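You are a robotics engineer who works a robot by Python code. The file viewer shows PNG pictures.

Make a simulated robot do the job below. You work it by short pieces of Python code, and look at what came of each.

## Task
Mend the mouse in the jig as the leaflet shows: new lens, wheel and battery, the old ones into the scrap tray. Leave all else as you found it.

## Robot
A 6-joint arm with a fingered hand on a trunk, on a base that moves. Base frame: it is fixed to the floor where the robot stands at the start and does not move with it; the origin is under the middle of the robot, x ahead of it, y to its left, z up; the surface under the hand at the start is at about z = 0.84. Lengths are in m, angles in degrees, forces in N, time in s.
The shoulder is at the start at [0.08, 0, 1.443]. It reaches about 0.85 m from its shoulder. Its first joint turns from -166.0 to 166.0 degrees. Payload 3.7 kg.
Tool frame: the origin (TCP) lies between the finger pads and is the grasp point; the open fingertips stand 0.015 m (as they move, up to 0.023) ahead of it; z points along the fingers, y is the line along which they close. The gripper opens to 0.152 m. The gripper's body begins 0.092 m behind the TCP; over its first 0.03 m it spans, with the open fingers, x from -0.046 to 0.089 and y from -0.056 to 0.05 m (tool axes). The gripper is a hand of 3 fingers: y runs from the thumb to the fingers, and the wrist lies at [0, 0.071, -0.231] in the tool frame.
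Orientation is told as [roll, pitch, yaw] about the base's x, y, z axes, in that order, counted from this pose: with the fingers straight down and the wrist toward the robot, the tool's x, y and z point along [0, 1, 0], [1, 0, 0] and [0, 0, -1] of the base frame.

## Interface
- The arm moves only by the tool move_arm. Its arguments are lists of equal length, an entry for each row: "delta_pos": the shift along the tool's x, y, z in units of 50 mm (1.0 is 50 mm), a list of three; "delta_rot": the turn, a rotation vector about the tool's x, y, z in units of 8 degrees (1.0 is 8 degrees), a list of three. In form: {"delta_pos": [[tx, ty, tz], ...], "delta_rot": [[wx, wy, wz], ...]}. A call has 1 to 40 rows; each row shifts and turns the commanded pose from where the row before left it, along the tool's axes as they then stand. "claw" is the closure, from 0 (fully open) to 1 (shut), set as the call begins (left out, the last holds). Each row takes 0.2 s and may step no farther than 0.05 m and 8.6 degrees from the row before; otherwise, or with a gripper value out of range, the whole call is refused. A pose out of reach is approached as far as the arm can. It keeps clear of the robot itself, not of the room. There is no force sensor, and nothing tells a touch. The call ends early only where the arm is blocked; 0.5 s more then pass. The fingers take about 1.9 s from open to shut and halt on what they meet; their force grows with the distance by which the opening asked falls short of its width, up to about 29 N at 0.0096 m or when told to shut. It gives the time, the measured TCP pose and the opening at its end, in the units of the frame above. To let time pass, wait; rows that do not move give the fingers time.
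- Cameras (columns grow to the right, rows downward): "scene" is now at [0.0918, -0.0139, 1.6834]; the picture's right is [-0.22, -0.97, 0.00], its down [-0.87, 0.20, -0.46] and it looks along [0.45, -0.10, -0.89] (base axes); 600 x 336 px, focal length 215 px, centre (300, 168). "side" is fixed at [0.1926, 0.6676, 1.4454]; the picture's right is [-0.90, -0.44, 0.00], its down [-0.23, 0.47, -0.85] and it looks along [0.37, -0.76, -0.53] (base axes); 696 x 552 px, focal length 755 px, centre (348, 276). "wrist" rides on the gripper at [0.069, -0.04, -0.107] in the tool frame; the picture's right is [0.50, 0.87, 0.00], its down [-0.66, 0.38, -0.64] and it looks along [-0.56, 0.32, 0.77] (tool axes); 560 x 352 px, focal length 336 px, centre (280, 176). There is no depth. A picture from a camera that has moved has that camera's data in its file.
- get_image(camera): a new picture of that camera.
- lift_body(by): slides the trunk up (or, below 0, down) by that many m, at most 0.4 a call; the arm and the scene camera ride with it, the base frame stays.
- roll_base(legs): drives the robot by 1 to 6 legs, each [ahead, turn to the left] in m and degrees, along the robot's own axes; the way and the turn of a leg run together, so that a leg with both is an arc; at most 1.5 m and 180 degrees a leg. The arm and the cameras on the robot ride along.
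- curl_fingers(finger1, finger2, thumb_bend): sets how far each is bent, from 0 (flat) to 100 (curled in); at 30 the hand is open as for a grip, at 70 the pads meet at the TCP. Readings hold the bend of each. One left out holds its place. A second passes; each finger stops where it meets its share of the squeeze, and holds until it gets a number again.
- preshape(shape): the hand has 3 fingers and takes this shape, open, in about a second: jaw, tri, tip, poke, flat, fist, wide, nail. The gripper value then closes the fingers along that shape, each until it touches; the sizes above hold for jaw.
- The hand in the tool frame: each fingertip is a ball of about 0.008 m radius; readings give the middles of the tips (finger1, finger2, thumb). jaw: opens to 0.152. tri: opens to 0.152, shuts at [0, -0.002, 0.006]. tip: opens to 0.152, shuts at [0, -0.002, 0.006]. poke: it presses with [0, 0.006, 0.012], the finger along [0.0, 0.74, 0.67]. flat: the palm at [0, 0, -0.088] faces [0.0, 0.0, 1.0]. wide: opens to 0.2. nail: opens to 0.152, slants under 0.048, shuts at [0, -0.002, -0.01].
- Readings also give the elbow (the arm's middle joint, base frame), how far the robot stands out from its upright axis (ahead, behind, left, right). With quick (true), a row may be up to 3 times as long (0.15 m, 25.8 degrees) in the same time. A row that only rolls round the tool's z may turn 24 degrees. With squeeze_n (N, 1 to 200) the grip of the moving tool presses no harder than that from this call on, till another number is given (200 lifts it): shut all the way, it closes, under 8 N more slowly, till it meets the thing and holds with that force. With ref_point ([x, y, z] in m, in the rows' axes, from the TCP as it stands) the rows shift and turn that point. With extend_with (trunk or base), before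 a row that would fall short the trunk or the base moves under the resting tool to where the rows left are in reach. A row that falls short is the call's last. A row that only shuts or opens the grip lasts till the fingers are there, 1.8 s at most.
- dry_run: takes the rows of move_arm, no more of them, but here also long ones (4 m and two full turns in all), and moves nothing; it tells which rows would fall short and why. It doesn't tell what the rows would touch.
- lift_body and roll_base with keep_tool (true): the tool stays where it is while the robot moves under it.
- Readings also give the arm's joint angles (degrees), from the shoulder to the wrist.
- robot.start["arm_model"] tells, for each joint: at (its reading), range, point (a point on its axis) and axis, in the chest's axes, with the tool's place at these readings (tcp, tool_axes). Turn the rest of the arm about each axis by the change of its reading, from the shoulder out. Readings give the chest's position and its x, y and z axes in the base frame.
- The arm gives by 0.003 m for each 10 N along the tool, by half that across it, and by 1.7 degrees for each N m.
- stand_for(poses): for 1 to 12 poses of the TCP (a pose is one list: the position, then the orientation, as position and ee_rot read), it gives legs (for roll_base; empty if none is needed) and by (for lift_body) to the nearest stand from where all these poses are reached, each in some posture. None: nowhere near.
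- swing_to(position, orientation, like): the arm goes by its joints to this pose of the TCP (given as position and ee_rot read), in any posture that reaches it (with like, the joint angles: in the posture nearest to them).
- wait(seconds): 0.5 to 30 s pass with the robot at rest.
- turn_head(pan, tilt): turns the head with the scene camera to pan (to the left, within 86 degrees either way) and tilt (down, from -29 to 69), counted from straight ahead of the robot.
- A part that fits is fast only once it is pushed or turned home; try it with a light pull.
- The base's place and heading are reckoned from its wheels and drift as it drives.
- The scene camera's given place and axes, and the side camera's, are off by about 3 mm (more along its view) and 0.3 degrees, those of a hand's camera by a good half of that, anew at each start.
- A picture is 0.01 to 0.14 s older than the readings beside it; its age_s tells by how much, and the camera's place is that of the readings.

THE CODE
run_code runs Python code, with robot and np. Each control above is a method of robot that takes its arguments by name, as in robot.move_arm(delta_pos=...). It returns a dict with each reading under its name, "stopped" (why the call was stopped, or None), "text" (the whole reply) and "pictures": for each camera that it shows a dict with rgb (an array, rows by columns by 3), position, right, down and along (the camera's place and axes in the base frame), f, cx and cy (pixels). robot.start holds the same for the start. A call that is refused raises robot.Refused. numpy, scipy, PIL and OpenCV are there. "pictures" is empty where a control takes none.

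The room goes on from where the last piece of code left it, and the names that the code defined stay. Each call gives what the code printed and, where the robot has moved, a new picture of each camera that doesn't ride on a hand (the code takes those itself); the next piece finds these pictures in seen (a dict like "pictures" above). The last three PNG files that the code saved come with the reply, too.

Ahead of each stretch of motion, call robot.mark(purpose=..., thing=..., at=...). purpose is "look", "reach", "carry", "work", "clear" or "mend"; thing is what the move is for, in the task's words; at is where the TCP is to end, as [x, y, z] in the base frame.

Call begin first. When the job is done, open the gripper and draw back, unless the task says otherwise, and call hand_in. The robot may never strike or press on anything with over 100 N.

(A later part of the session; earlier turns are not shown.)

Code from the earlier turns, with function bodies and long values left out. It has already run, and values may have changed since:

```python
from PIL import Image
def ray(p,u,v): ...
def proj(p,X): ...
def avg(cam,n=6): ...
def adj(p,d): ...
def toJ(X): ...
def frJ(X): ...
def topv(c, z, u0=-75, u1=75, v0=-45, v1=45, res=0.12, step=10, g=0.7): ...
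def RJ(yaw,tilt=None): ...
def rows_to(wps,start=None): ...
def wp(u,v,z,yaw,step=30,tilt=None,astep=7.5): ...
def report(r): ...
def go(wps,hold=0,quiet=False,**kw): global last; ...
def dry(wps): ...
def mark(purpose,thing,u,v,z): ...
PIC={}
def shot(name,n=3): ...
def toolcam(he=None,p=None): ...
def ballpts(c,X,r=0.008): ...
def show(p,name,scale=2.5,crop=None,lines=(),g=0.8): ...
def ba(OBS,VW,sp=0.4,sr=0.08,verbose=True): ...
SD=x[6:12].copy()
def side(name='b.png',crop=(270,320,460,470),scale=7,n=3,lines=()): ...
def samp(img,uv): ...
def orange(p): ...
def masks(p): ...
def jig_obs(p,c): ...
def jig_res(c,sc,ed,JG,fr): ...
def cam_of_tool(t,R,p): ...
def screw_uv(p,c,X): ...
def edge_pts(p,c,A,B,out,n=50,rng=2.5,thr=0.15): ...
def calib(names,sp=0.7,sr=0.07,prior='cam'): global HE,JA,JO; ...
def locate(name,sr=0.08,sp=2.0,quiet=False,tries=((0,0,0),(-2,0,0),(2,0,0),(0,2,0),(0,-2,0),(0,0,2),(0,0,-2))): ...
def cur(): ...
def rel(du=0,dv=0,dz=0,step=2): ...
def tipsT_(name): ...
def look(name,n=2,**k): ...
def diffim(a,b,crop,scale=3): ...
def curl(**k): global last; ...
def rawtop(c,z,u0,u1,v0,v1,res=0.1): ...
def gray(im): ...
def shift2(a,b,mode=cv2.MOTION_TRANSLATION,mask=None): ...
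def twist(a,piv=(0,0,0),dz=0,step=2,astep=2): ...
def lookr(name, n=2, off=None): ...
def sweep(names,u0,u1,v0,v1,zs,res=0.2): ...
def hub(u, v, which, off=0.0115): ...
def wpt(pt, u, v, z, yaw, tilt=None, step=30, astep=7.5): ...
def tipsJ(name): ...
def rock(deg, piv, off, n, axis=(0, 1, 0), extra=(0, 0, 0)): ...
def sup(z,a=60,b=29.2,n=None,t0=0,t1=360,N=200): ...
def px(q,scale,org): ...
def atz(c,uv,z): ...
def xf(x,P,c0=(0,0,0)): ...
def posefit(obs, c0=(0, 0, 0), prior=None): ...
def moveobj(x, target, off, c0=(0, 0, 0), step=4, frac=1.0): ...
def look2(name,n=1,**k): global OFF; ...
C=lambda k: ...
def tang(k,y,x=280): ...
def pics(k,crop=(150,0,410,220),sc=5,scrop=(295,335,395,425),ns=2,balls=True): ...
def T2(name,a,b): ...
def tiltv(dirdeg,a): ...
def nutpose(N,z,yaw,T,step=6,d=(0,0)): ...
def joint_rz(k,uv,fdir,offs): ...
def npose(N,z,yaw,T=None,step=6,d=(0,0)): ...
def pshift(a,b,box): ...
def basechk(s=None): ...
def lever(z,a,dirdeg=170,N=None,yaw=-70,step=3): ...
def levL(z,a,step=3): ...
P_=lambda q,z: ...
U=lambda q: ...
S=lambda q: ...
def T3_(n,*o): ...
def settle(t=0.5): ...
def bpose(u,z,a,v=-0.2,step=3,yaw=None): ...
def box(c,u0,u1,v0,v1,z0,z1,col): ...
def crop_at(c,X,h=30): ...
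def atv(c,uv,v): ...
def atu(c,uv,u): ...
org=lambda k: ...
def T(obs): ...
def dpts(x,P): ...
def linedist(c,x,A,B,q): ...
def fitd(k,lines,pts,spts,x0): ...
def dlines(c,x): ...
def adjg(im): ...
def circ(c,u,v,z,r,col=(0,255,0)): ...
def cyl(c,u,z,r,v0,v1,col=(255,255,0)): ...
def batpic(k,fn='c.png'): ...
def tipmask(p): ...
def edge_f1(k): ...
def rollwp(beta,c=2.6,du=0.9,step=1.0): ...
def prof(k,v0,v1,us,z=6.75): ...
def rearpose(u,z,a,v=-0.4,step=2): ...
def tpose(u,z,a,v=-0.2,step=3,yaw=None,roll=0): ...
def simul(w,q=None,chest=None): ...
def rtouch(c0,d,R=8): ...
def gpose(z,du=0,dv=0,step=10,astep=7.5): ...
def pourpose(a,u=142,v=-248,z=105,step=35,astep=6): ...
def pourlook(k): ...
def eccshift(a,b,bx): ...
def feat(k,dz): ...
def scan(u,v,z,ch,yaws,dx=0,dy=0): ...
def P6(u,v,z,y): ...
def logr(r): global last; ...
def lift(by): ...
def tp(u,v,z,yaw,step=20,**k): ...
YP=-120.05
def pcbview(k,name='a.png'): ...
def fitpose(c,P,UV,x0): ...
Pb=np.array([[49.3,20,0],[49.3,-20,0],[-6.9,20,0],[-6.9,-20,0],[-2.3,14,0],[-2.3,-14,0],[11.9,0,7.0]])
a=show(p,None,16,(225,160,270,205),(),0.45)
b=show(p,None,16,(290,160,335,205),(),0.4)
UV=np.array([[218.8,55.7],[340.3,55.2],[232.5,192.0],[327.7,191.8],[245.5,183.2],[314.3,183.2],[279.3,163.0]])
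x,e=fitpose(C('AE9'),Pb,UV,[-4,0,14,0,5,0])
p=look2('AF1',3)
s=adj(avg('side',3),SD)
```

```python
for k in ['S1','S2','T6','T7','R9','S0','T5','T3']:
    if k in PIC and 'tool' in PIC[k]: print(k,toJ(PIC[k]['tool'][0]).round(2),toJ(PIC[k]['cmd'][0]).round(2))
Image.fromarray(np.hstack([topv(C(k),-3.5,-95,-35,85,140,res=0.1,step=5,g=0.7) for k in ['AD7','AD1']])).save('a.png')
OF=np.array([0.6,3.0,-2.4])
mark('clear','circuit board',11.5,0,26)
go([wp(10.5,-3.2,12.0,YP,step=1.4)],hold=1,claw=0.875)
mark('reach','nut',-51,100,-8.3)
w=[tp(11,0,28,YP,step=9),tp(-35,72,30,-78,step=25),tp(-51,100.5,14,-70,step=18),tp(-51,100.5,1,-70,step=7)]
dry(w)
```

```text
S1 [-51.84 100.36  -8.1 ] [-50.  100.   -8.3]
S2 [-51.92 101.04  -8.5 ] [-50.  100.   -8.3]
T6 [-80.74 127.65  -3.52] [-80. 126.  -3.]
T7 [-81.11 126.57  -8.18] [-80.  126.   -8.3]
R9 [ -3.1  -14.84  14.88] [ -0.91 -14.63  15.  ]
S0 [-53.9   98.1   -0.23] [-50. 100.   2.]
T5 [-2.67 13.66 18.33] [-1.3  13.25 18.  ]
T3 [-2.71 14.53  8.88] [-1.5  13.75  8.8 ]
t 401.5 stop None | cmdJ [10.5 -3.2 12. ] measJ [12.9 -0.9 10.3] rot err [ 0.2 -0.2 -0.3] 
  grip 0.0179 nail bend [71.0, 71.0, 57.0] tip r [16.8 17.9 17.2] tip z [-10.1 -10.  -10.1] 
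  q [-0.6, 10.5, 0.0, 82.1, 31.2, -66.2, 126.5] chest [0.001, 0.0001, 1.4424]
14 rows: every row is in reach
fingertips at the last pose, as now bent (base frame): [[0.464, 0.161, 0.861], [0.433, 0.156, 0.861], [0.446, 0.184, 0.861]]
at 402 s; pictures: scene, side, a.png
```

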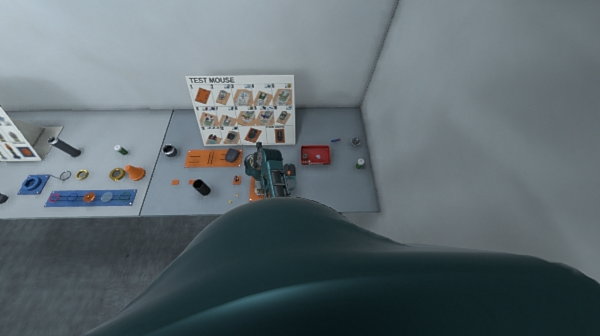

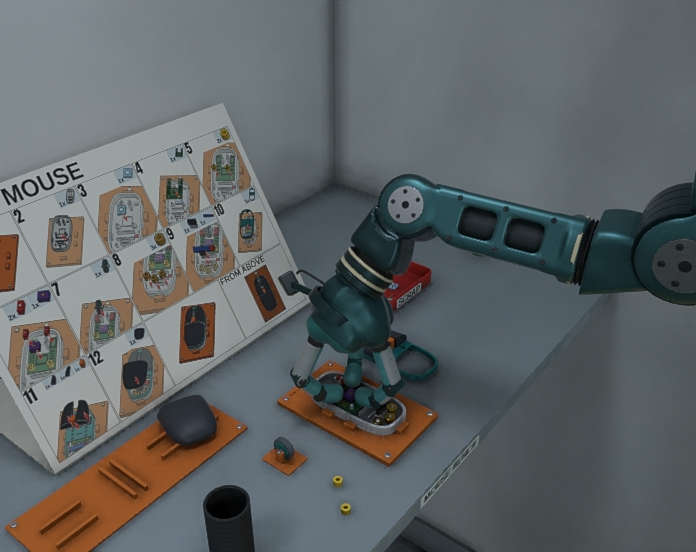

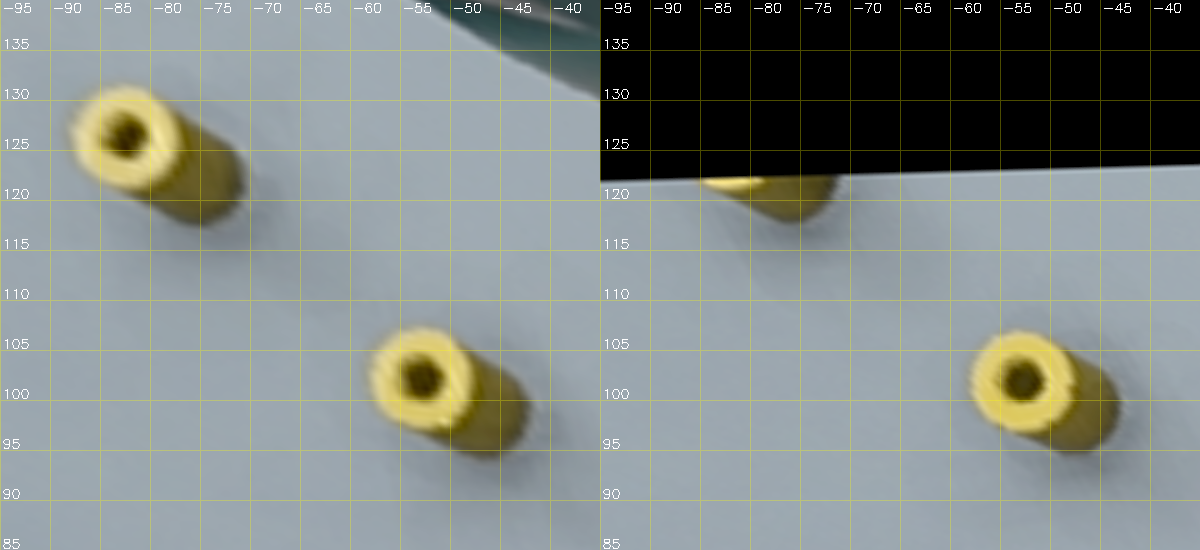

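```python
w=[tp(11,0,28,YP,step=9),tp(-35,72,30,-78,step=25),tp(-52.2,101.5,14,-70,step=18),tp(-52.2,101.5,0,-70,step=7)]
go(w,hold=1)
p=lookr('AF2',3)
print(toJ(p['tool'][0]).round(2))
Image.fromarray(topv(C('AF2'),-2.8,-72,-32,82,122,res=0.05,step=5,g=0.7)).save('a.png')
s=adj(avg('side',3),SD);PIC['sAF2']=s
Image.fromarray(np.hstack([show(q,None,8,(300,360,410,445),(),0.6) for q in (s,PIC['sU0'])])).save('c.png')
```

```text
t 404.8 stop None | cmdJ [-52.8  98.5   2.4] measJ [-49.9  99.6  -0. ] rot err [ 0.1 -0.2 -0.3] 
  grip 0.0179 nail bend [71.0, 71.0, 57.0] tip r [16.8 17.9 17.2] tip z [-10.1 -10.  -10.1] 
  q [-14.7, 16.0, 0.0, 72.2, 39.9, -84.1, 93.7] chest [0.0011, 0.0002, 1.4424]
AF2 cam TCP [-51.3 101.6  -0.4] read [-49.9  99.6  -0. ] cmd [-52.8  98.5   2.4]
[-51.08 100.82  -0.36]
at 405 s; pictures: scene, side, a.png, c.png
```

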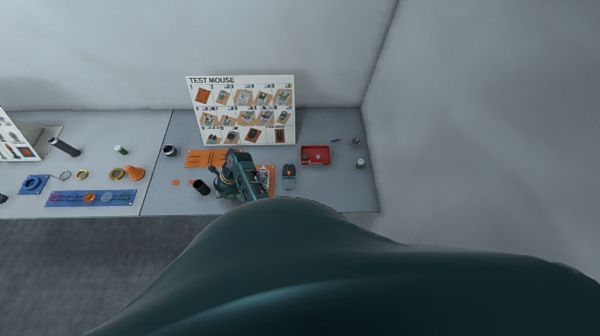

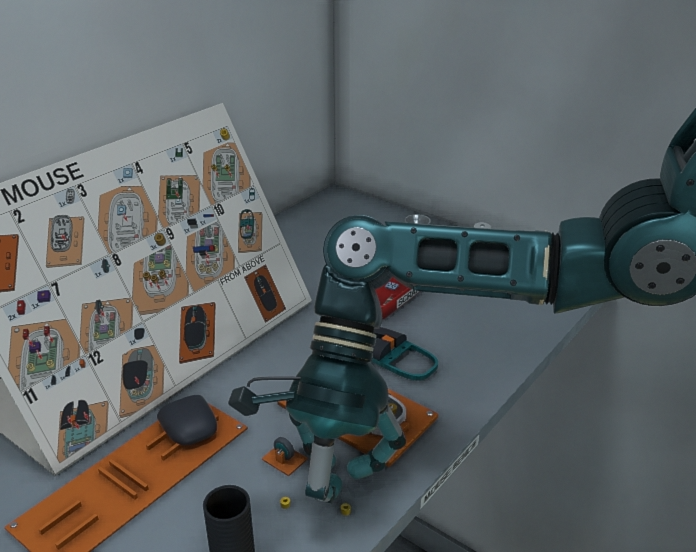

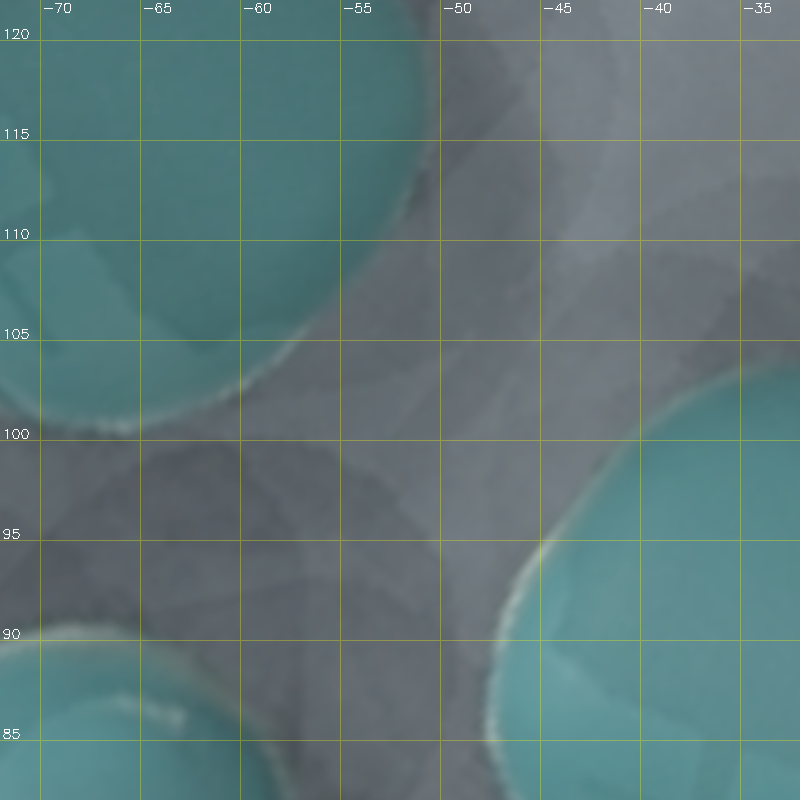

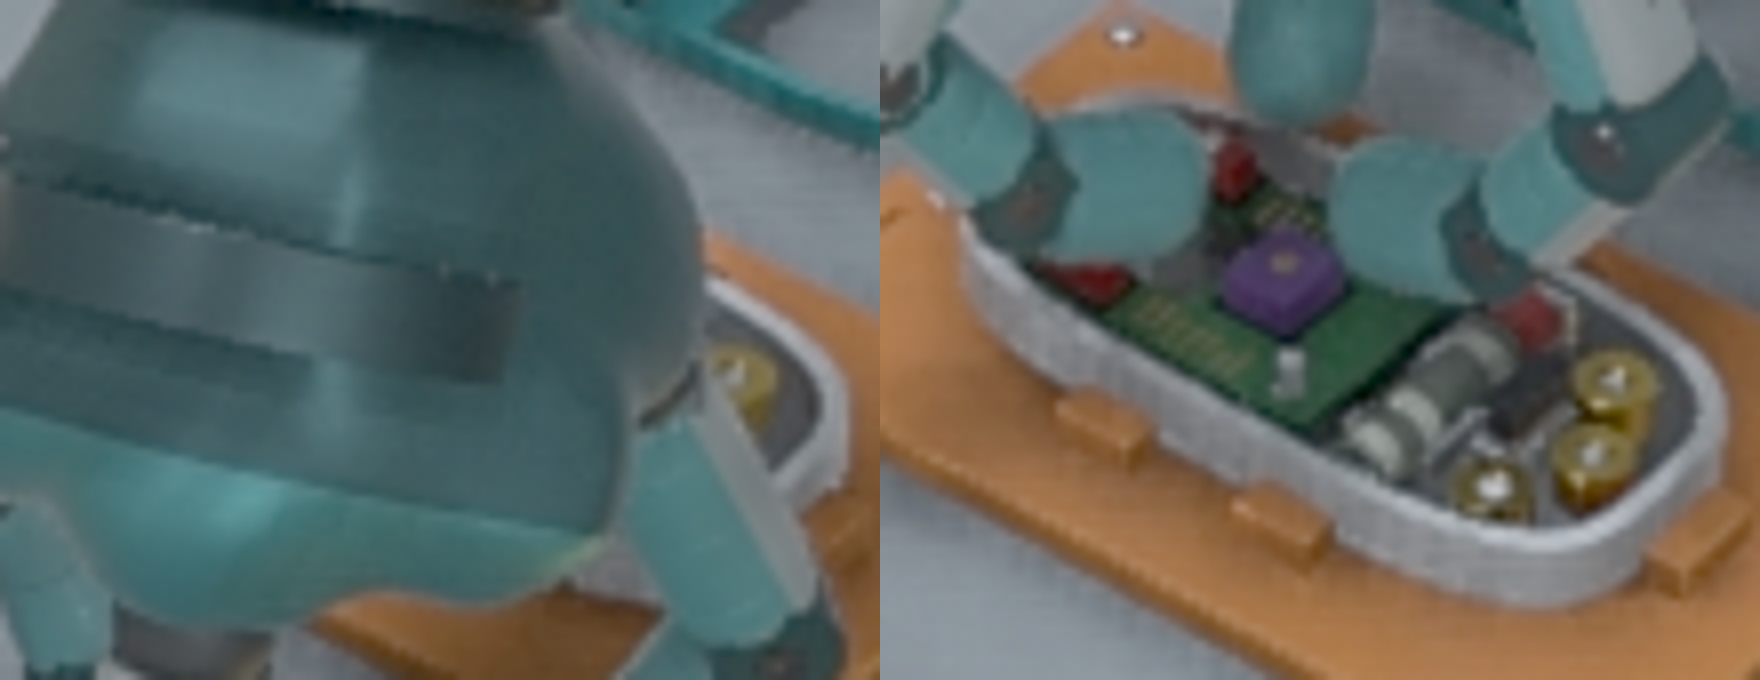

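```python
show(PIC['AF2'],'a.png',2.5,None,(),0.6)
s=PIC['sAF2'];show(s,'b.png',6,(220,410,420,540),(),0.6)
print(atz(s,(285,502),-6),atz(s,(345.5,509),-6),atz(s,(337.5,481),-6))
print(last['text'])
```

```text
[-26.3435 154.8588  -6.    ] [-80.3825 123.9016  -6.    ] [-50.7986  99.7742  -6.    ]
clock: 404.8
position: [0.4483, 0.1675, 0.85]
ee_rot: [0.2, 0.0, -82.0]
grip_width: 0.0179
shape: nail
bend: [71.0, 71.0, 57.0]
fingertips: [[0.0144, 0.0087, -0.0101], [-0.0154, 0.0091, -0.01], [-0.0011, -0.0172, -0.0101]]
joint angles: [-14.7, 16.0, 0.0, 72.2, 39.9, -84.1, 93.7]
elbow: [0.2046, 0.0332, 1.1253]
joints allow a turn about the tool's z of: [60.0, -280.0]
trunk travel left (down, up): [-0.805, 0.035]
robot x, y, heading: [0.0011, -0.0021, 0.0]
stands out: [0.536, 0.268, 0.304, 0.304]
chest position: [0.0011, 0.0002, 1.4424]
chest axes: [[1.0, 0.0, -0.0001], [0.0, 1.0, -0.0001], [0.0001, 0.0001, 1.0]]
head pan, tilt: [-12.9, 62.8]
at 405 s; pictures: a.png, b.png
```

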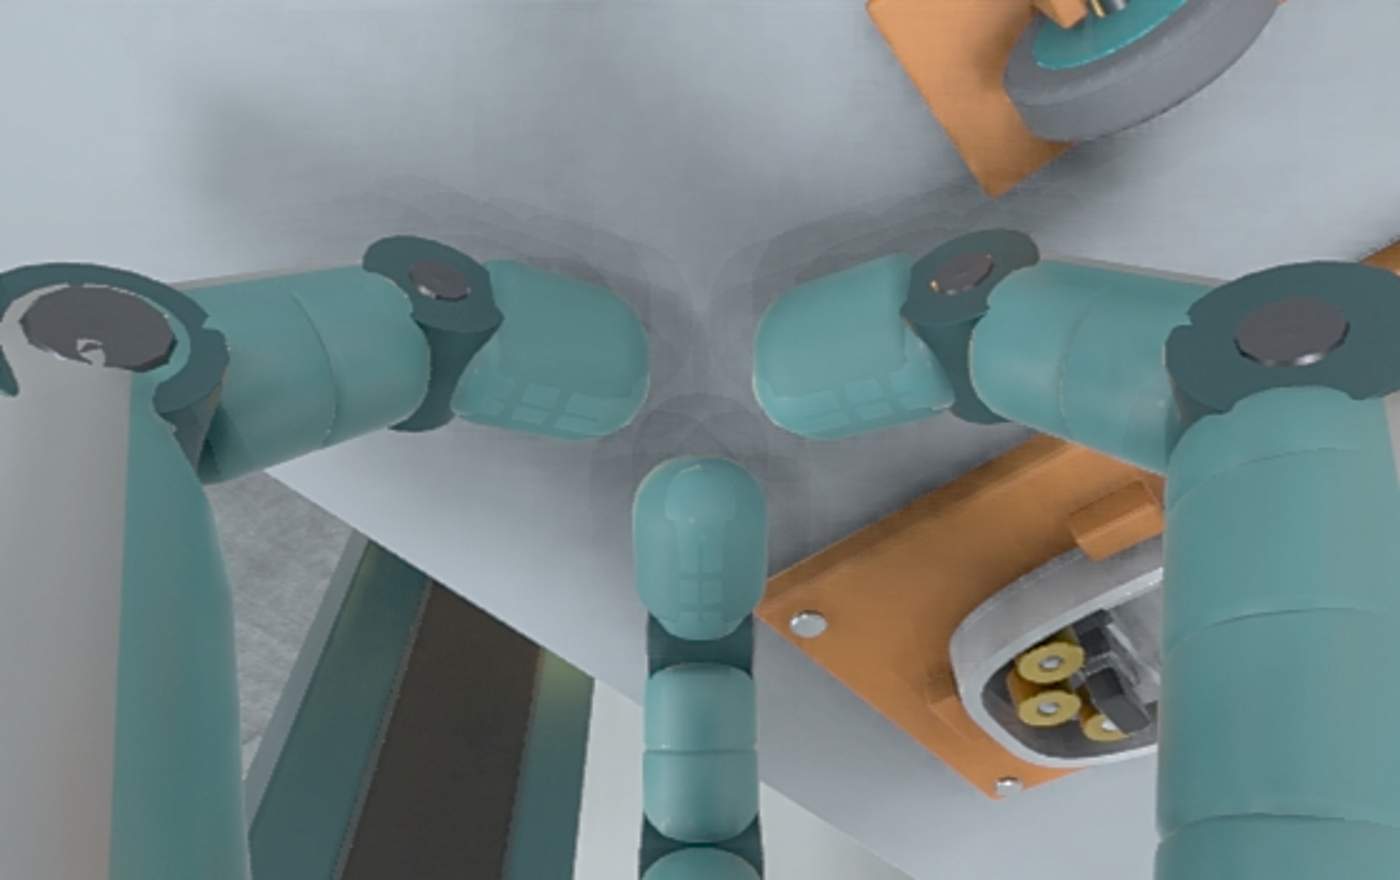

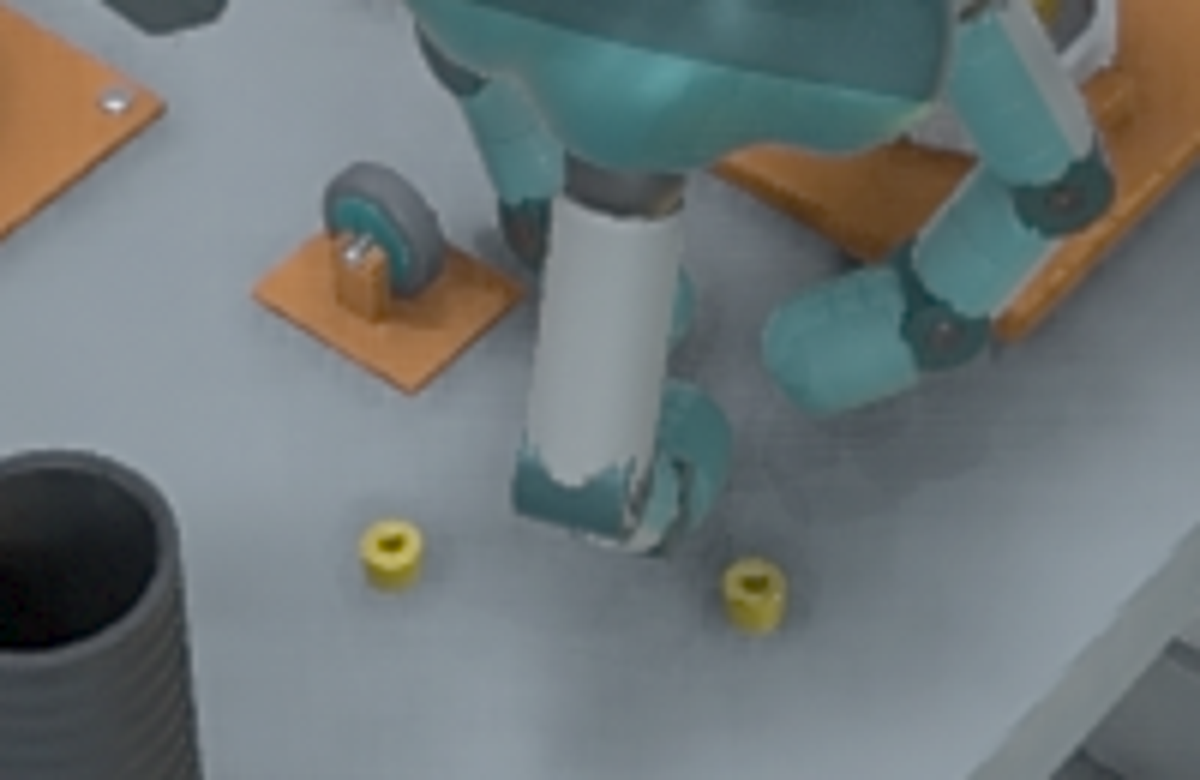

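```python
OF=np.array([1.2,2.5,-2.7])
mark('reach','nut (left post)',-81.7,125.8,-8.3)
go([tp(-66,114,5,-70,step=20),tp(-81.5,125.8,1,-70,step=12)],hold=1)
p=lookr('AF3',3)
print(toJ(p['tool'][0]).round(2))
Image.fromarray(topv(C('AF3'),-2.8,-102,-62,106,146,res=0.05,step=5,g=0.7)).save('a.png')
show(p,'b.png',2.5,None,(),0.6)
```

```text
t 406.0 stop None | cmdJ [-82.7 123.3   3.7] measJ [-82.3 124.6   1. ] rot err [-0.  -0.2 -0.3] 
  grip 0.0179 nail bend [71.0, 71.0, 57.0] tip r [16.8 17.9 17.2] tip z [-10.1 -10.  -10.1] 
  q [-20.2, 13.3, 0.0, 76.3, 39.3, -81.7, 99.0] chest [0.0008, 0.0003, 1.4424]
AF3 cam TCP [-82.1 125.7   0.4] read [-82.3 124.6   1. ] cmd [-82.7 123.3   3.7]
[-82.71 125.33   0.54]
at 406 s; pictures: scene, side, a.png, b.png
```

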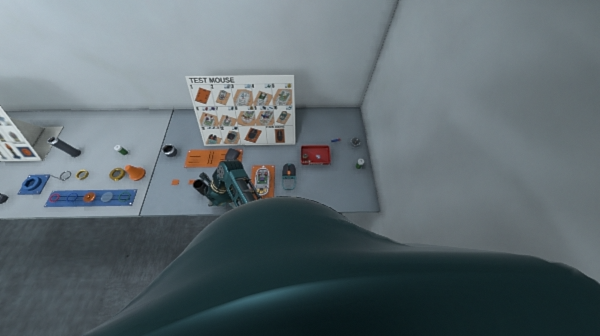

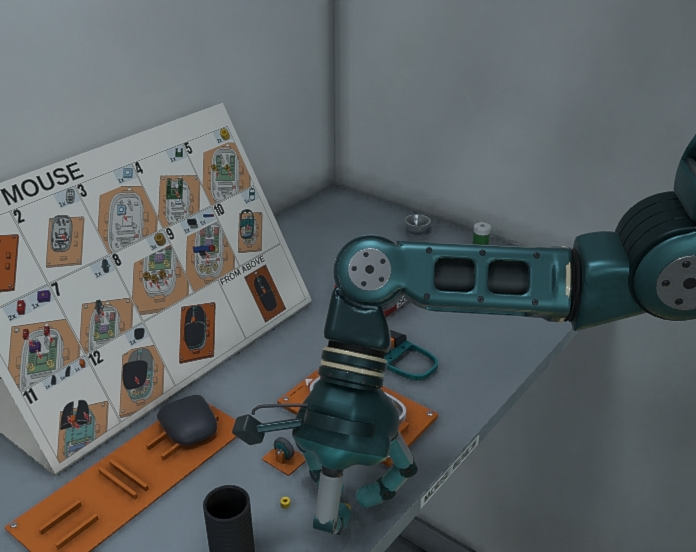

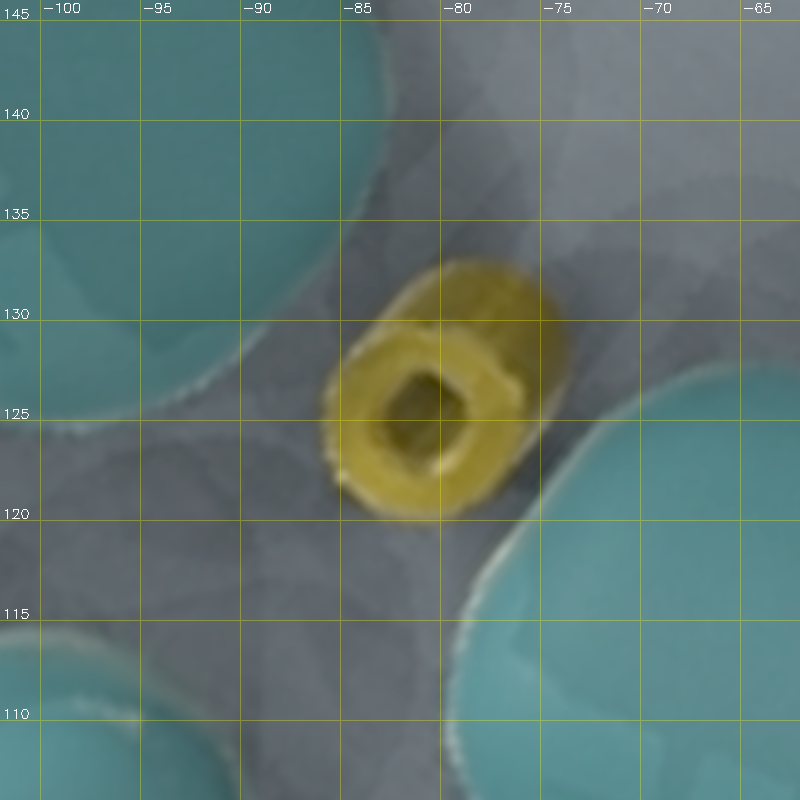

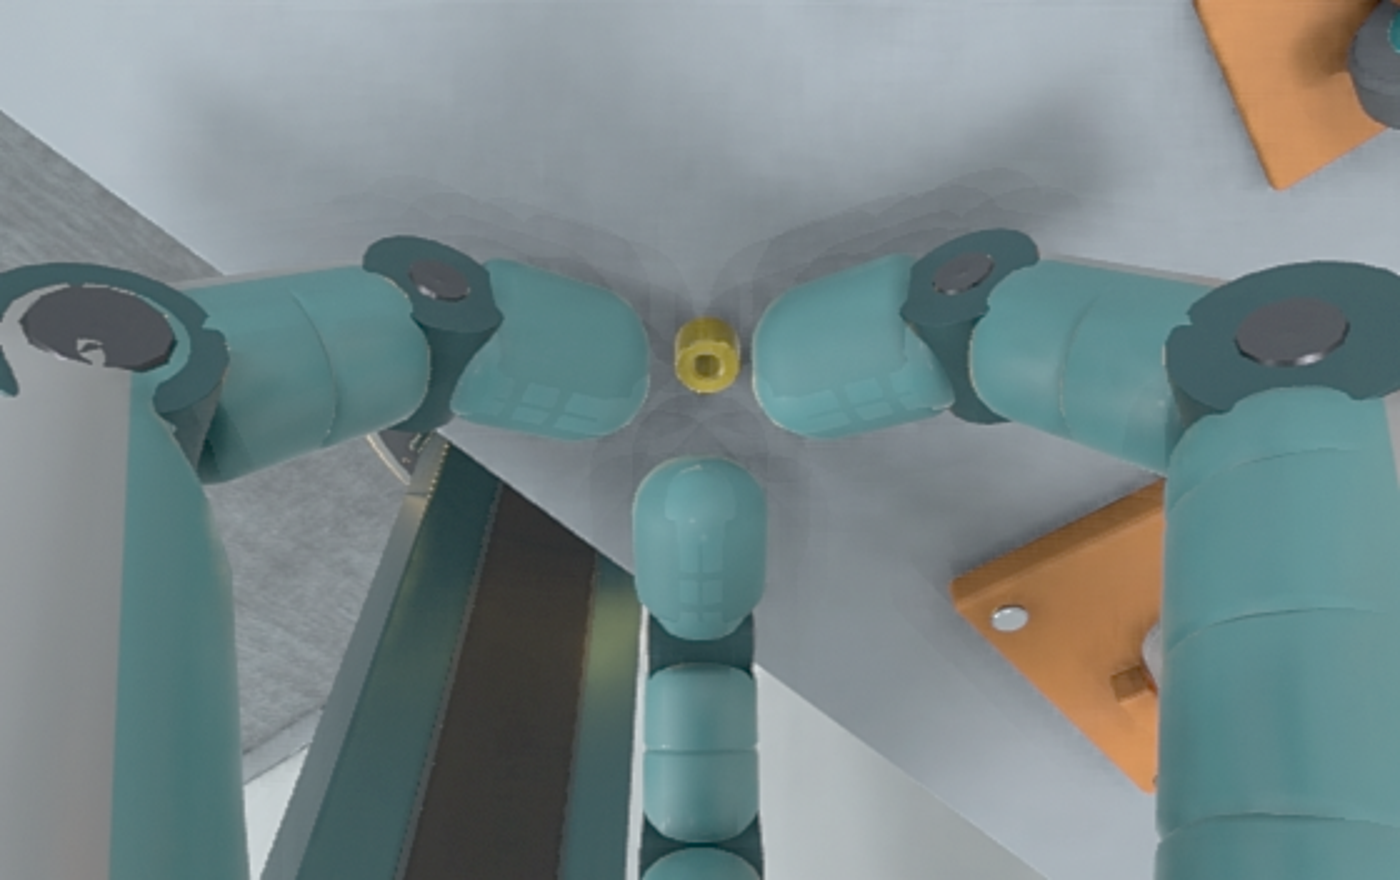

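```python
go([wp(-81.2,122.9,-1,-70,step=5),wp(-81.2,122.9,-5.5,-70,step=2.5)],hold=1)
lookr('AF4',1)
go([],hold=1,claw=1.0,squeeze_n=4)
p=lookr('AF5',2)
mark('carry','nut (left post)',-2.5,14.3,8.8)
go([wp(-81.2,122.9,1,-70,step=3.5)],hold=1)
p=lookr('AF6',2)
NB=(262,140,298,180)
print(eccshift(PIC['AF5'],PIC['AF6'],(270,155,290,176)))
Image.fromarray(np.hstack([show(PIC[k],None,6,(235,110,325,210),(),0.6) for k in ['AF4','AF5','AF6']])).save('a.png')
```

```text
t 406.9 stop None | cmdJ [-81.2 122.9  -5.5] measJ [-79.6 126.2  -8.4] rot err [ 0.1 -0.2 -0.3] 
  grip 0.0179 nail bend [71.0, 71.0, 57.0] tip r [16.8 17.9 17.2] tip z [-10.1 -10.  -10.1] 
  q [-20.0, 13.8, 0.0, 73.6, 39.6, -80.1, 97.3] chest [0.0011, 0.0001, 1.4424]
AF4 cam TCP [-80.7 125.   -8.4] read [-79.6 126.2  -8.4] cmd [-81.2 122.9  -5.5]
t 408.0 stop None | cmdJ [-81.2 122.9  -5.5] measJ [-79.5 126.2  -7.9] rot err [ 0.1 -0.2 -0.3] 
  grip 0.005 nail bend [74.0, 74.0, 91.0] tip r [ 9.7 11.2 10.1] tip z [-9.6 -9.5 -9.9] 
  q [-20.0, 13.8, 0.0, 73.7, 39.6, -80.2, 97.4] chest [0.0011, 0.0002, 1.4423]
AF5 cam TCP [-80.7 125.1  -8. ] read [-79.5 126.2  -7.9] cmd [-81.2 122.9  -5.5]
t 408.9 stop None | cmdJ [-81.2 122.9   1. ] measJ [-80.3 124.9  -1.1] rot err [ 0.1 -0.2 -0.2] 
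  grip 0.0049 nail bend [74.0, 74.0, 91.0] tip r [ 9.7 11.2 10.1] tip z [-9.6 -9.5 -9.9] 
  q [-20.0, 13.6, 0.0, 75.4, 39.4, -81.3, 98.3] chest [0.0009, 0.0001, 1.4424]
AF6 cam TCP [-81.4 126.   -0.3] read [-80.3 124.9  -1.1] cmd [-81.2 122.9   1. ]
(0.0, -0.2)
at 409 s; pictures: scene, side, a.png
```

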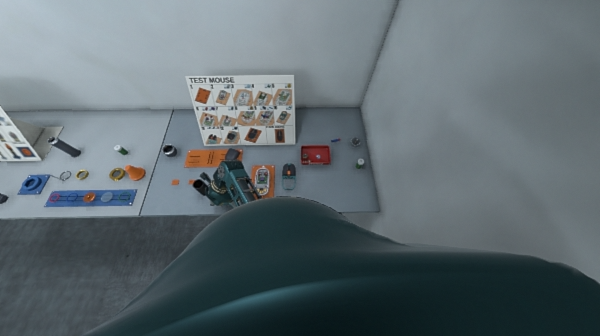

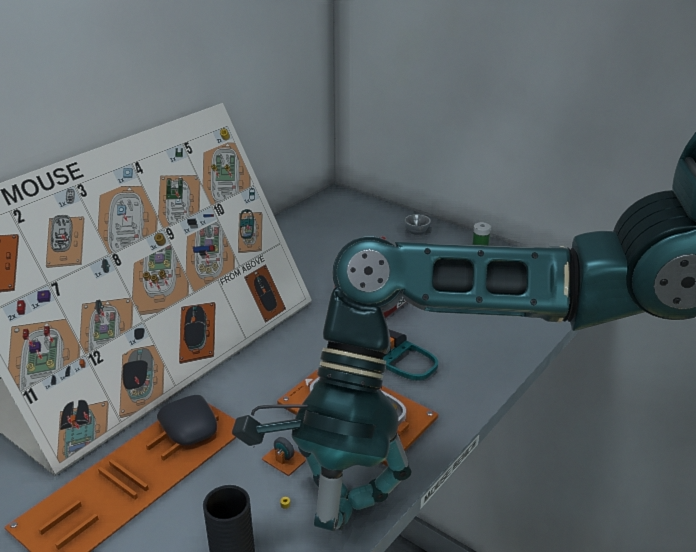

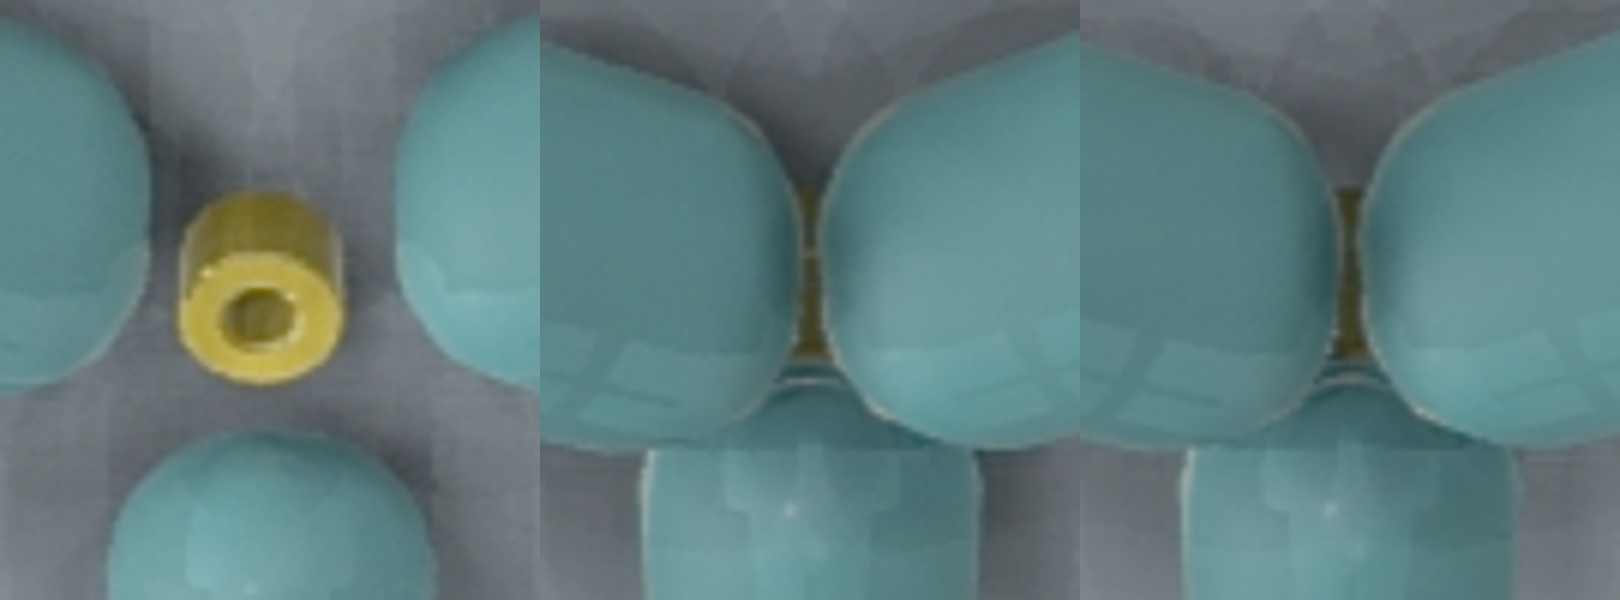

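```python
OF=np.array([0.8,2.8,-2.6])
w=[tp(-76,116,20,-69,step=12),tp(-12,28,34,-55,step=24),tp(-2.6,14.3,31,-53,step=10)]
dry(w)
go(w,hold=1)
p=look2('AF7',3)
Image.fromarray(np.hstack([topv(C('AF7'),z,-22,18,-6,34,res=0.05,step=5,g=0.6) for z in (12,7.3)])).save('a.png')
show(p,'b.png',3,(80,0,480,352),(),0.7)
s=adj(avg('side',3),SD);PIC['sAF7']=s;show(s,'c.png',9,(300,350,410,445),(),0.6)
```

```text
10 rows: every row is in reach
fingertips at the last pose, as now bent (base frame): [[0.488, 0.073, 0.891], [0.471, 0.064, 0.891], [0.473, 0.083, 0.891]]
t 411.4 stop None | cmdJ [-3.4 11.5 33.6] measJ [-2.2 13.1 31.8] rot err [ 0.2 -0.1 -0.2] 
  grip 0.0049 nail bend [74.0, 74.0, 91.0] tip r [ 9.7 10.3 10.1] tip z [-9.6 -9.9 -9.9] 
  q [-1.1, 22.8, 0.0, 68.4, 37.8, -106.0, 71.9] chest [-0.0001, 0.0002, 1.442]
AF7 cmd [-3.4 11.5 33.6] true [-3.83 12.55 30.69] true-cmd [-0.43  1.05 -2.91] rot [ 0.21 -0.02 -0.25] n 1 103 rms 0.29
[[5.8, 13.6, 40.3], [-7.5, 2.9, 40.6], [-10.0, 20.5, 40.6]]
[[5.8, 13.6, 40.3], [-7.5, 2.9, 40.6], [-10.0, 20.5, 40.6]]
at 411 s; pictures: scene, side, a.png, b.png, c.png
```

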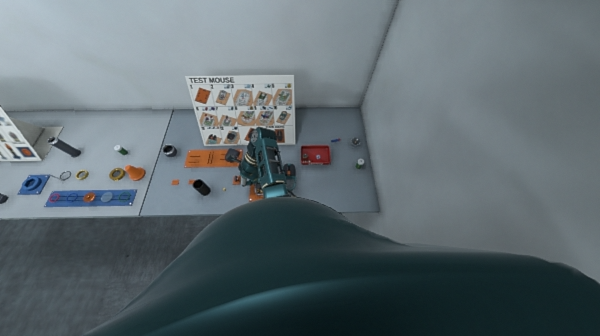

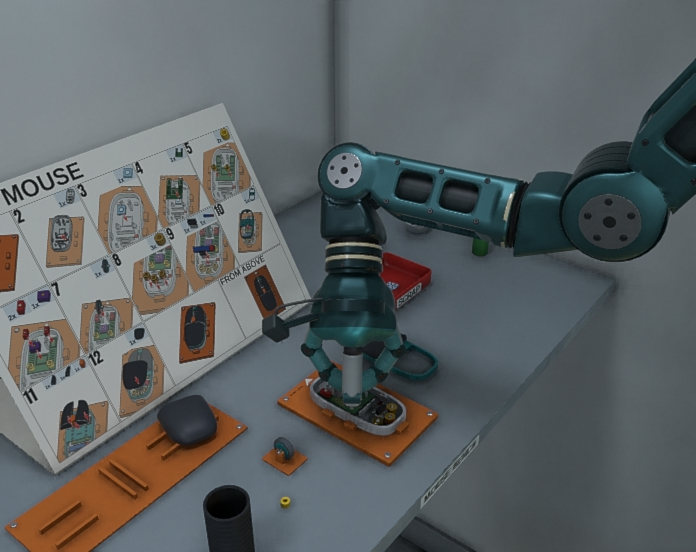

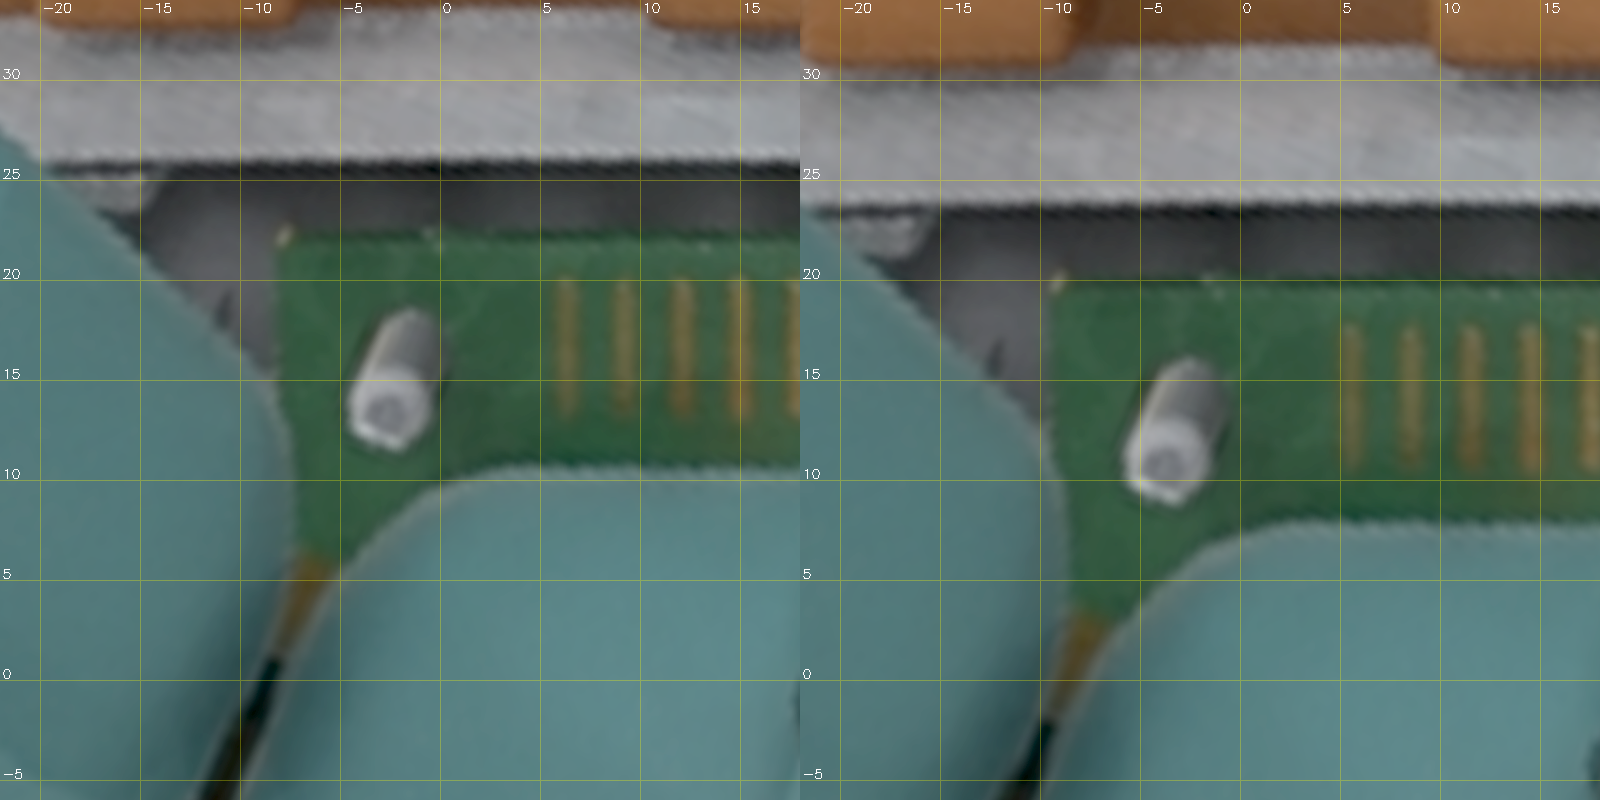

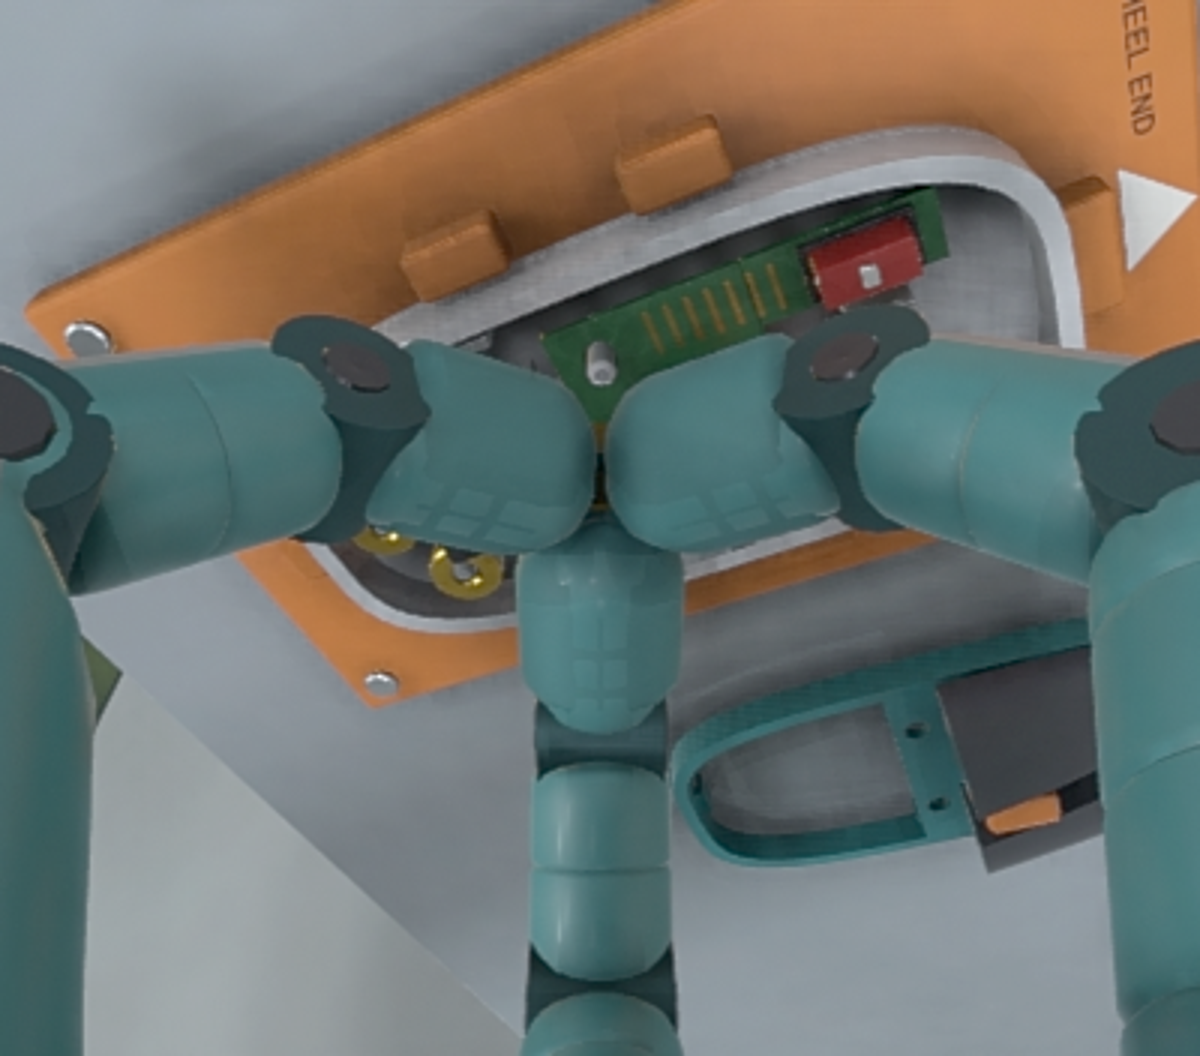

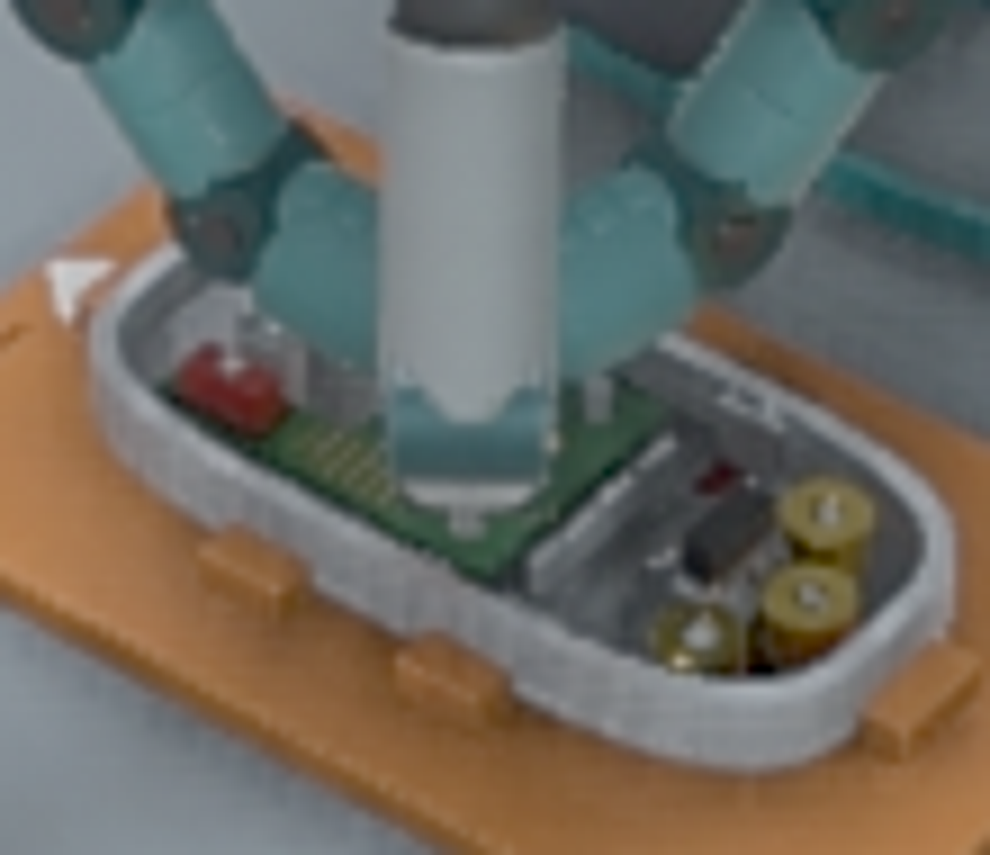

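```python
def ptool(k,uv,ztool):
    # point in the tool frame (mm) seen at pixel uv with that tool z
    p=PIC[k];t,R=p['tool'];o,d=ray(p['cam'],*uv);o=R.T@(o-t)*1e3;d=R.T@d
    return o+d*(ztool-o[2])/d[2]
for zt in (-5.0,-5.5,-6.0): print(zt,ptool('AF4',(278.7,163.0),zt).round(2),ptool('AF4',(280,162.5),zt).round(2))
print(ptool('AF3',proj(C('AF3'),frJ([-80.9,124.8,-2.8])),3.3).round(2), toJ(PIC['AF4']['tool'][0]))
Image.fromarray(np.hstack([show(PIC[k],None,10,(265,125,295,185),(),0.5) for k in ['AF5','AF6','AF7','T3','T4','T5']])).save('a.png')
Image.fromarray(np.hstack([topv(C(k),7.3,-22,18,-6,34,res=0.05,step=5,g=0.6) for k in ('T3','T2')])).save('b.png')
```

```text
-5.0 [-0.47  0.27 -5.  ] [-0.02  0.56 -5.  ]
-5.5 [-0.12  0.07 -5.5 ] [ 0.32  0.37 -5.5 ]
-6.0 [ 0.22 -0.12 -6.  ] [ 0.65  0.17 -6.  ]
[1.54 1.1  3.3 ] [-80.6671 125.8385  -8.5772]
at 411 s; pictures: a.png, b.png
```

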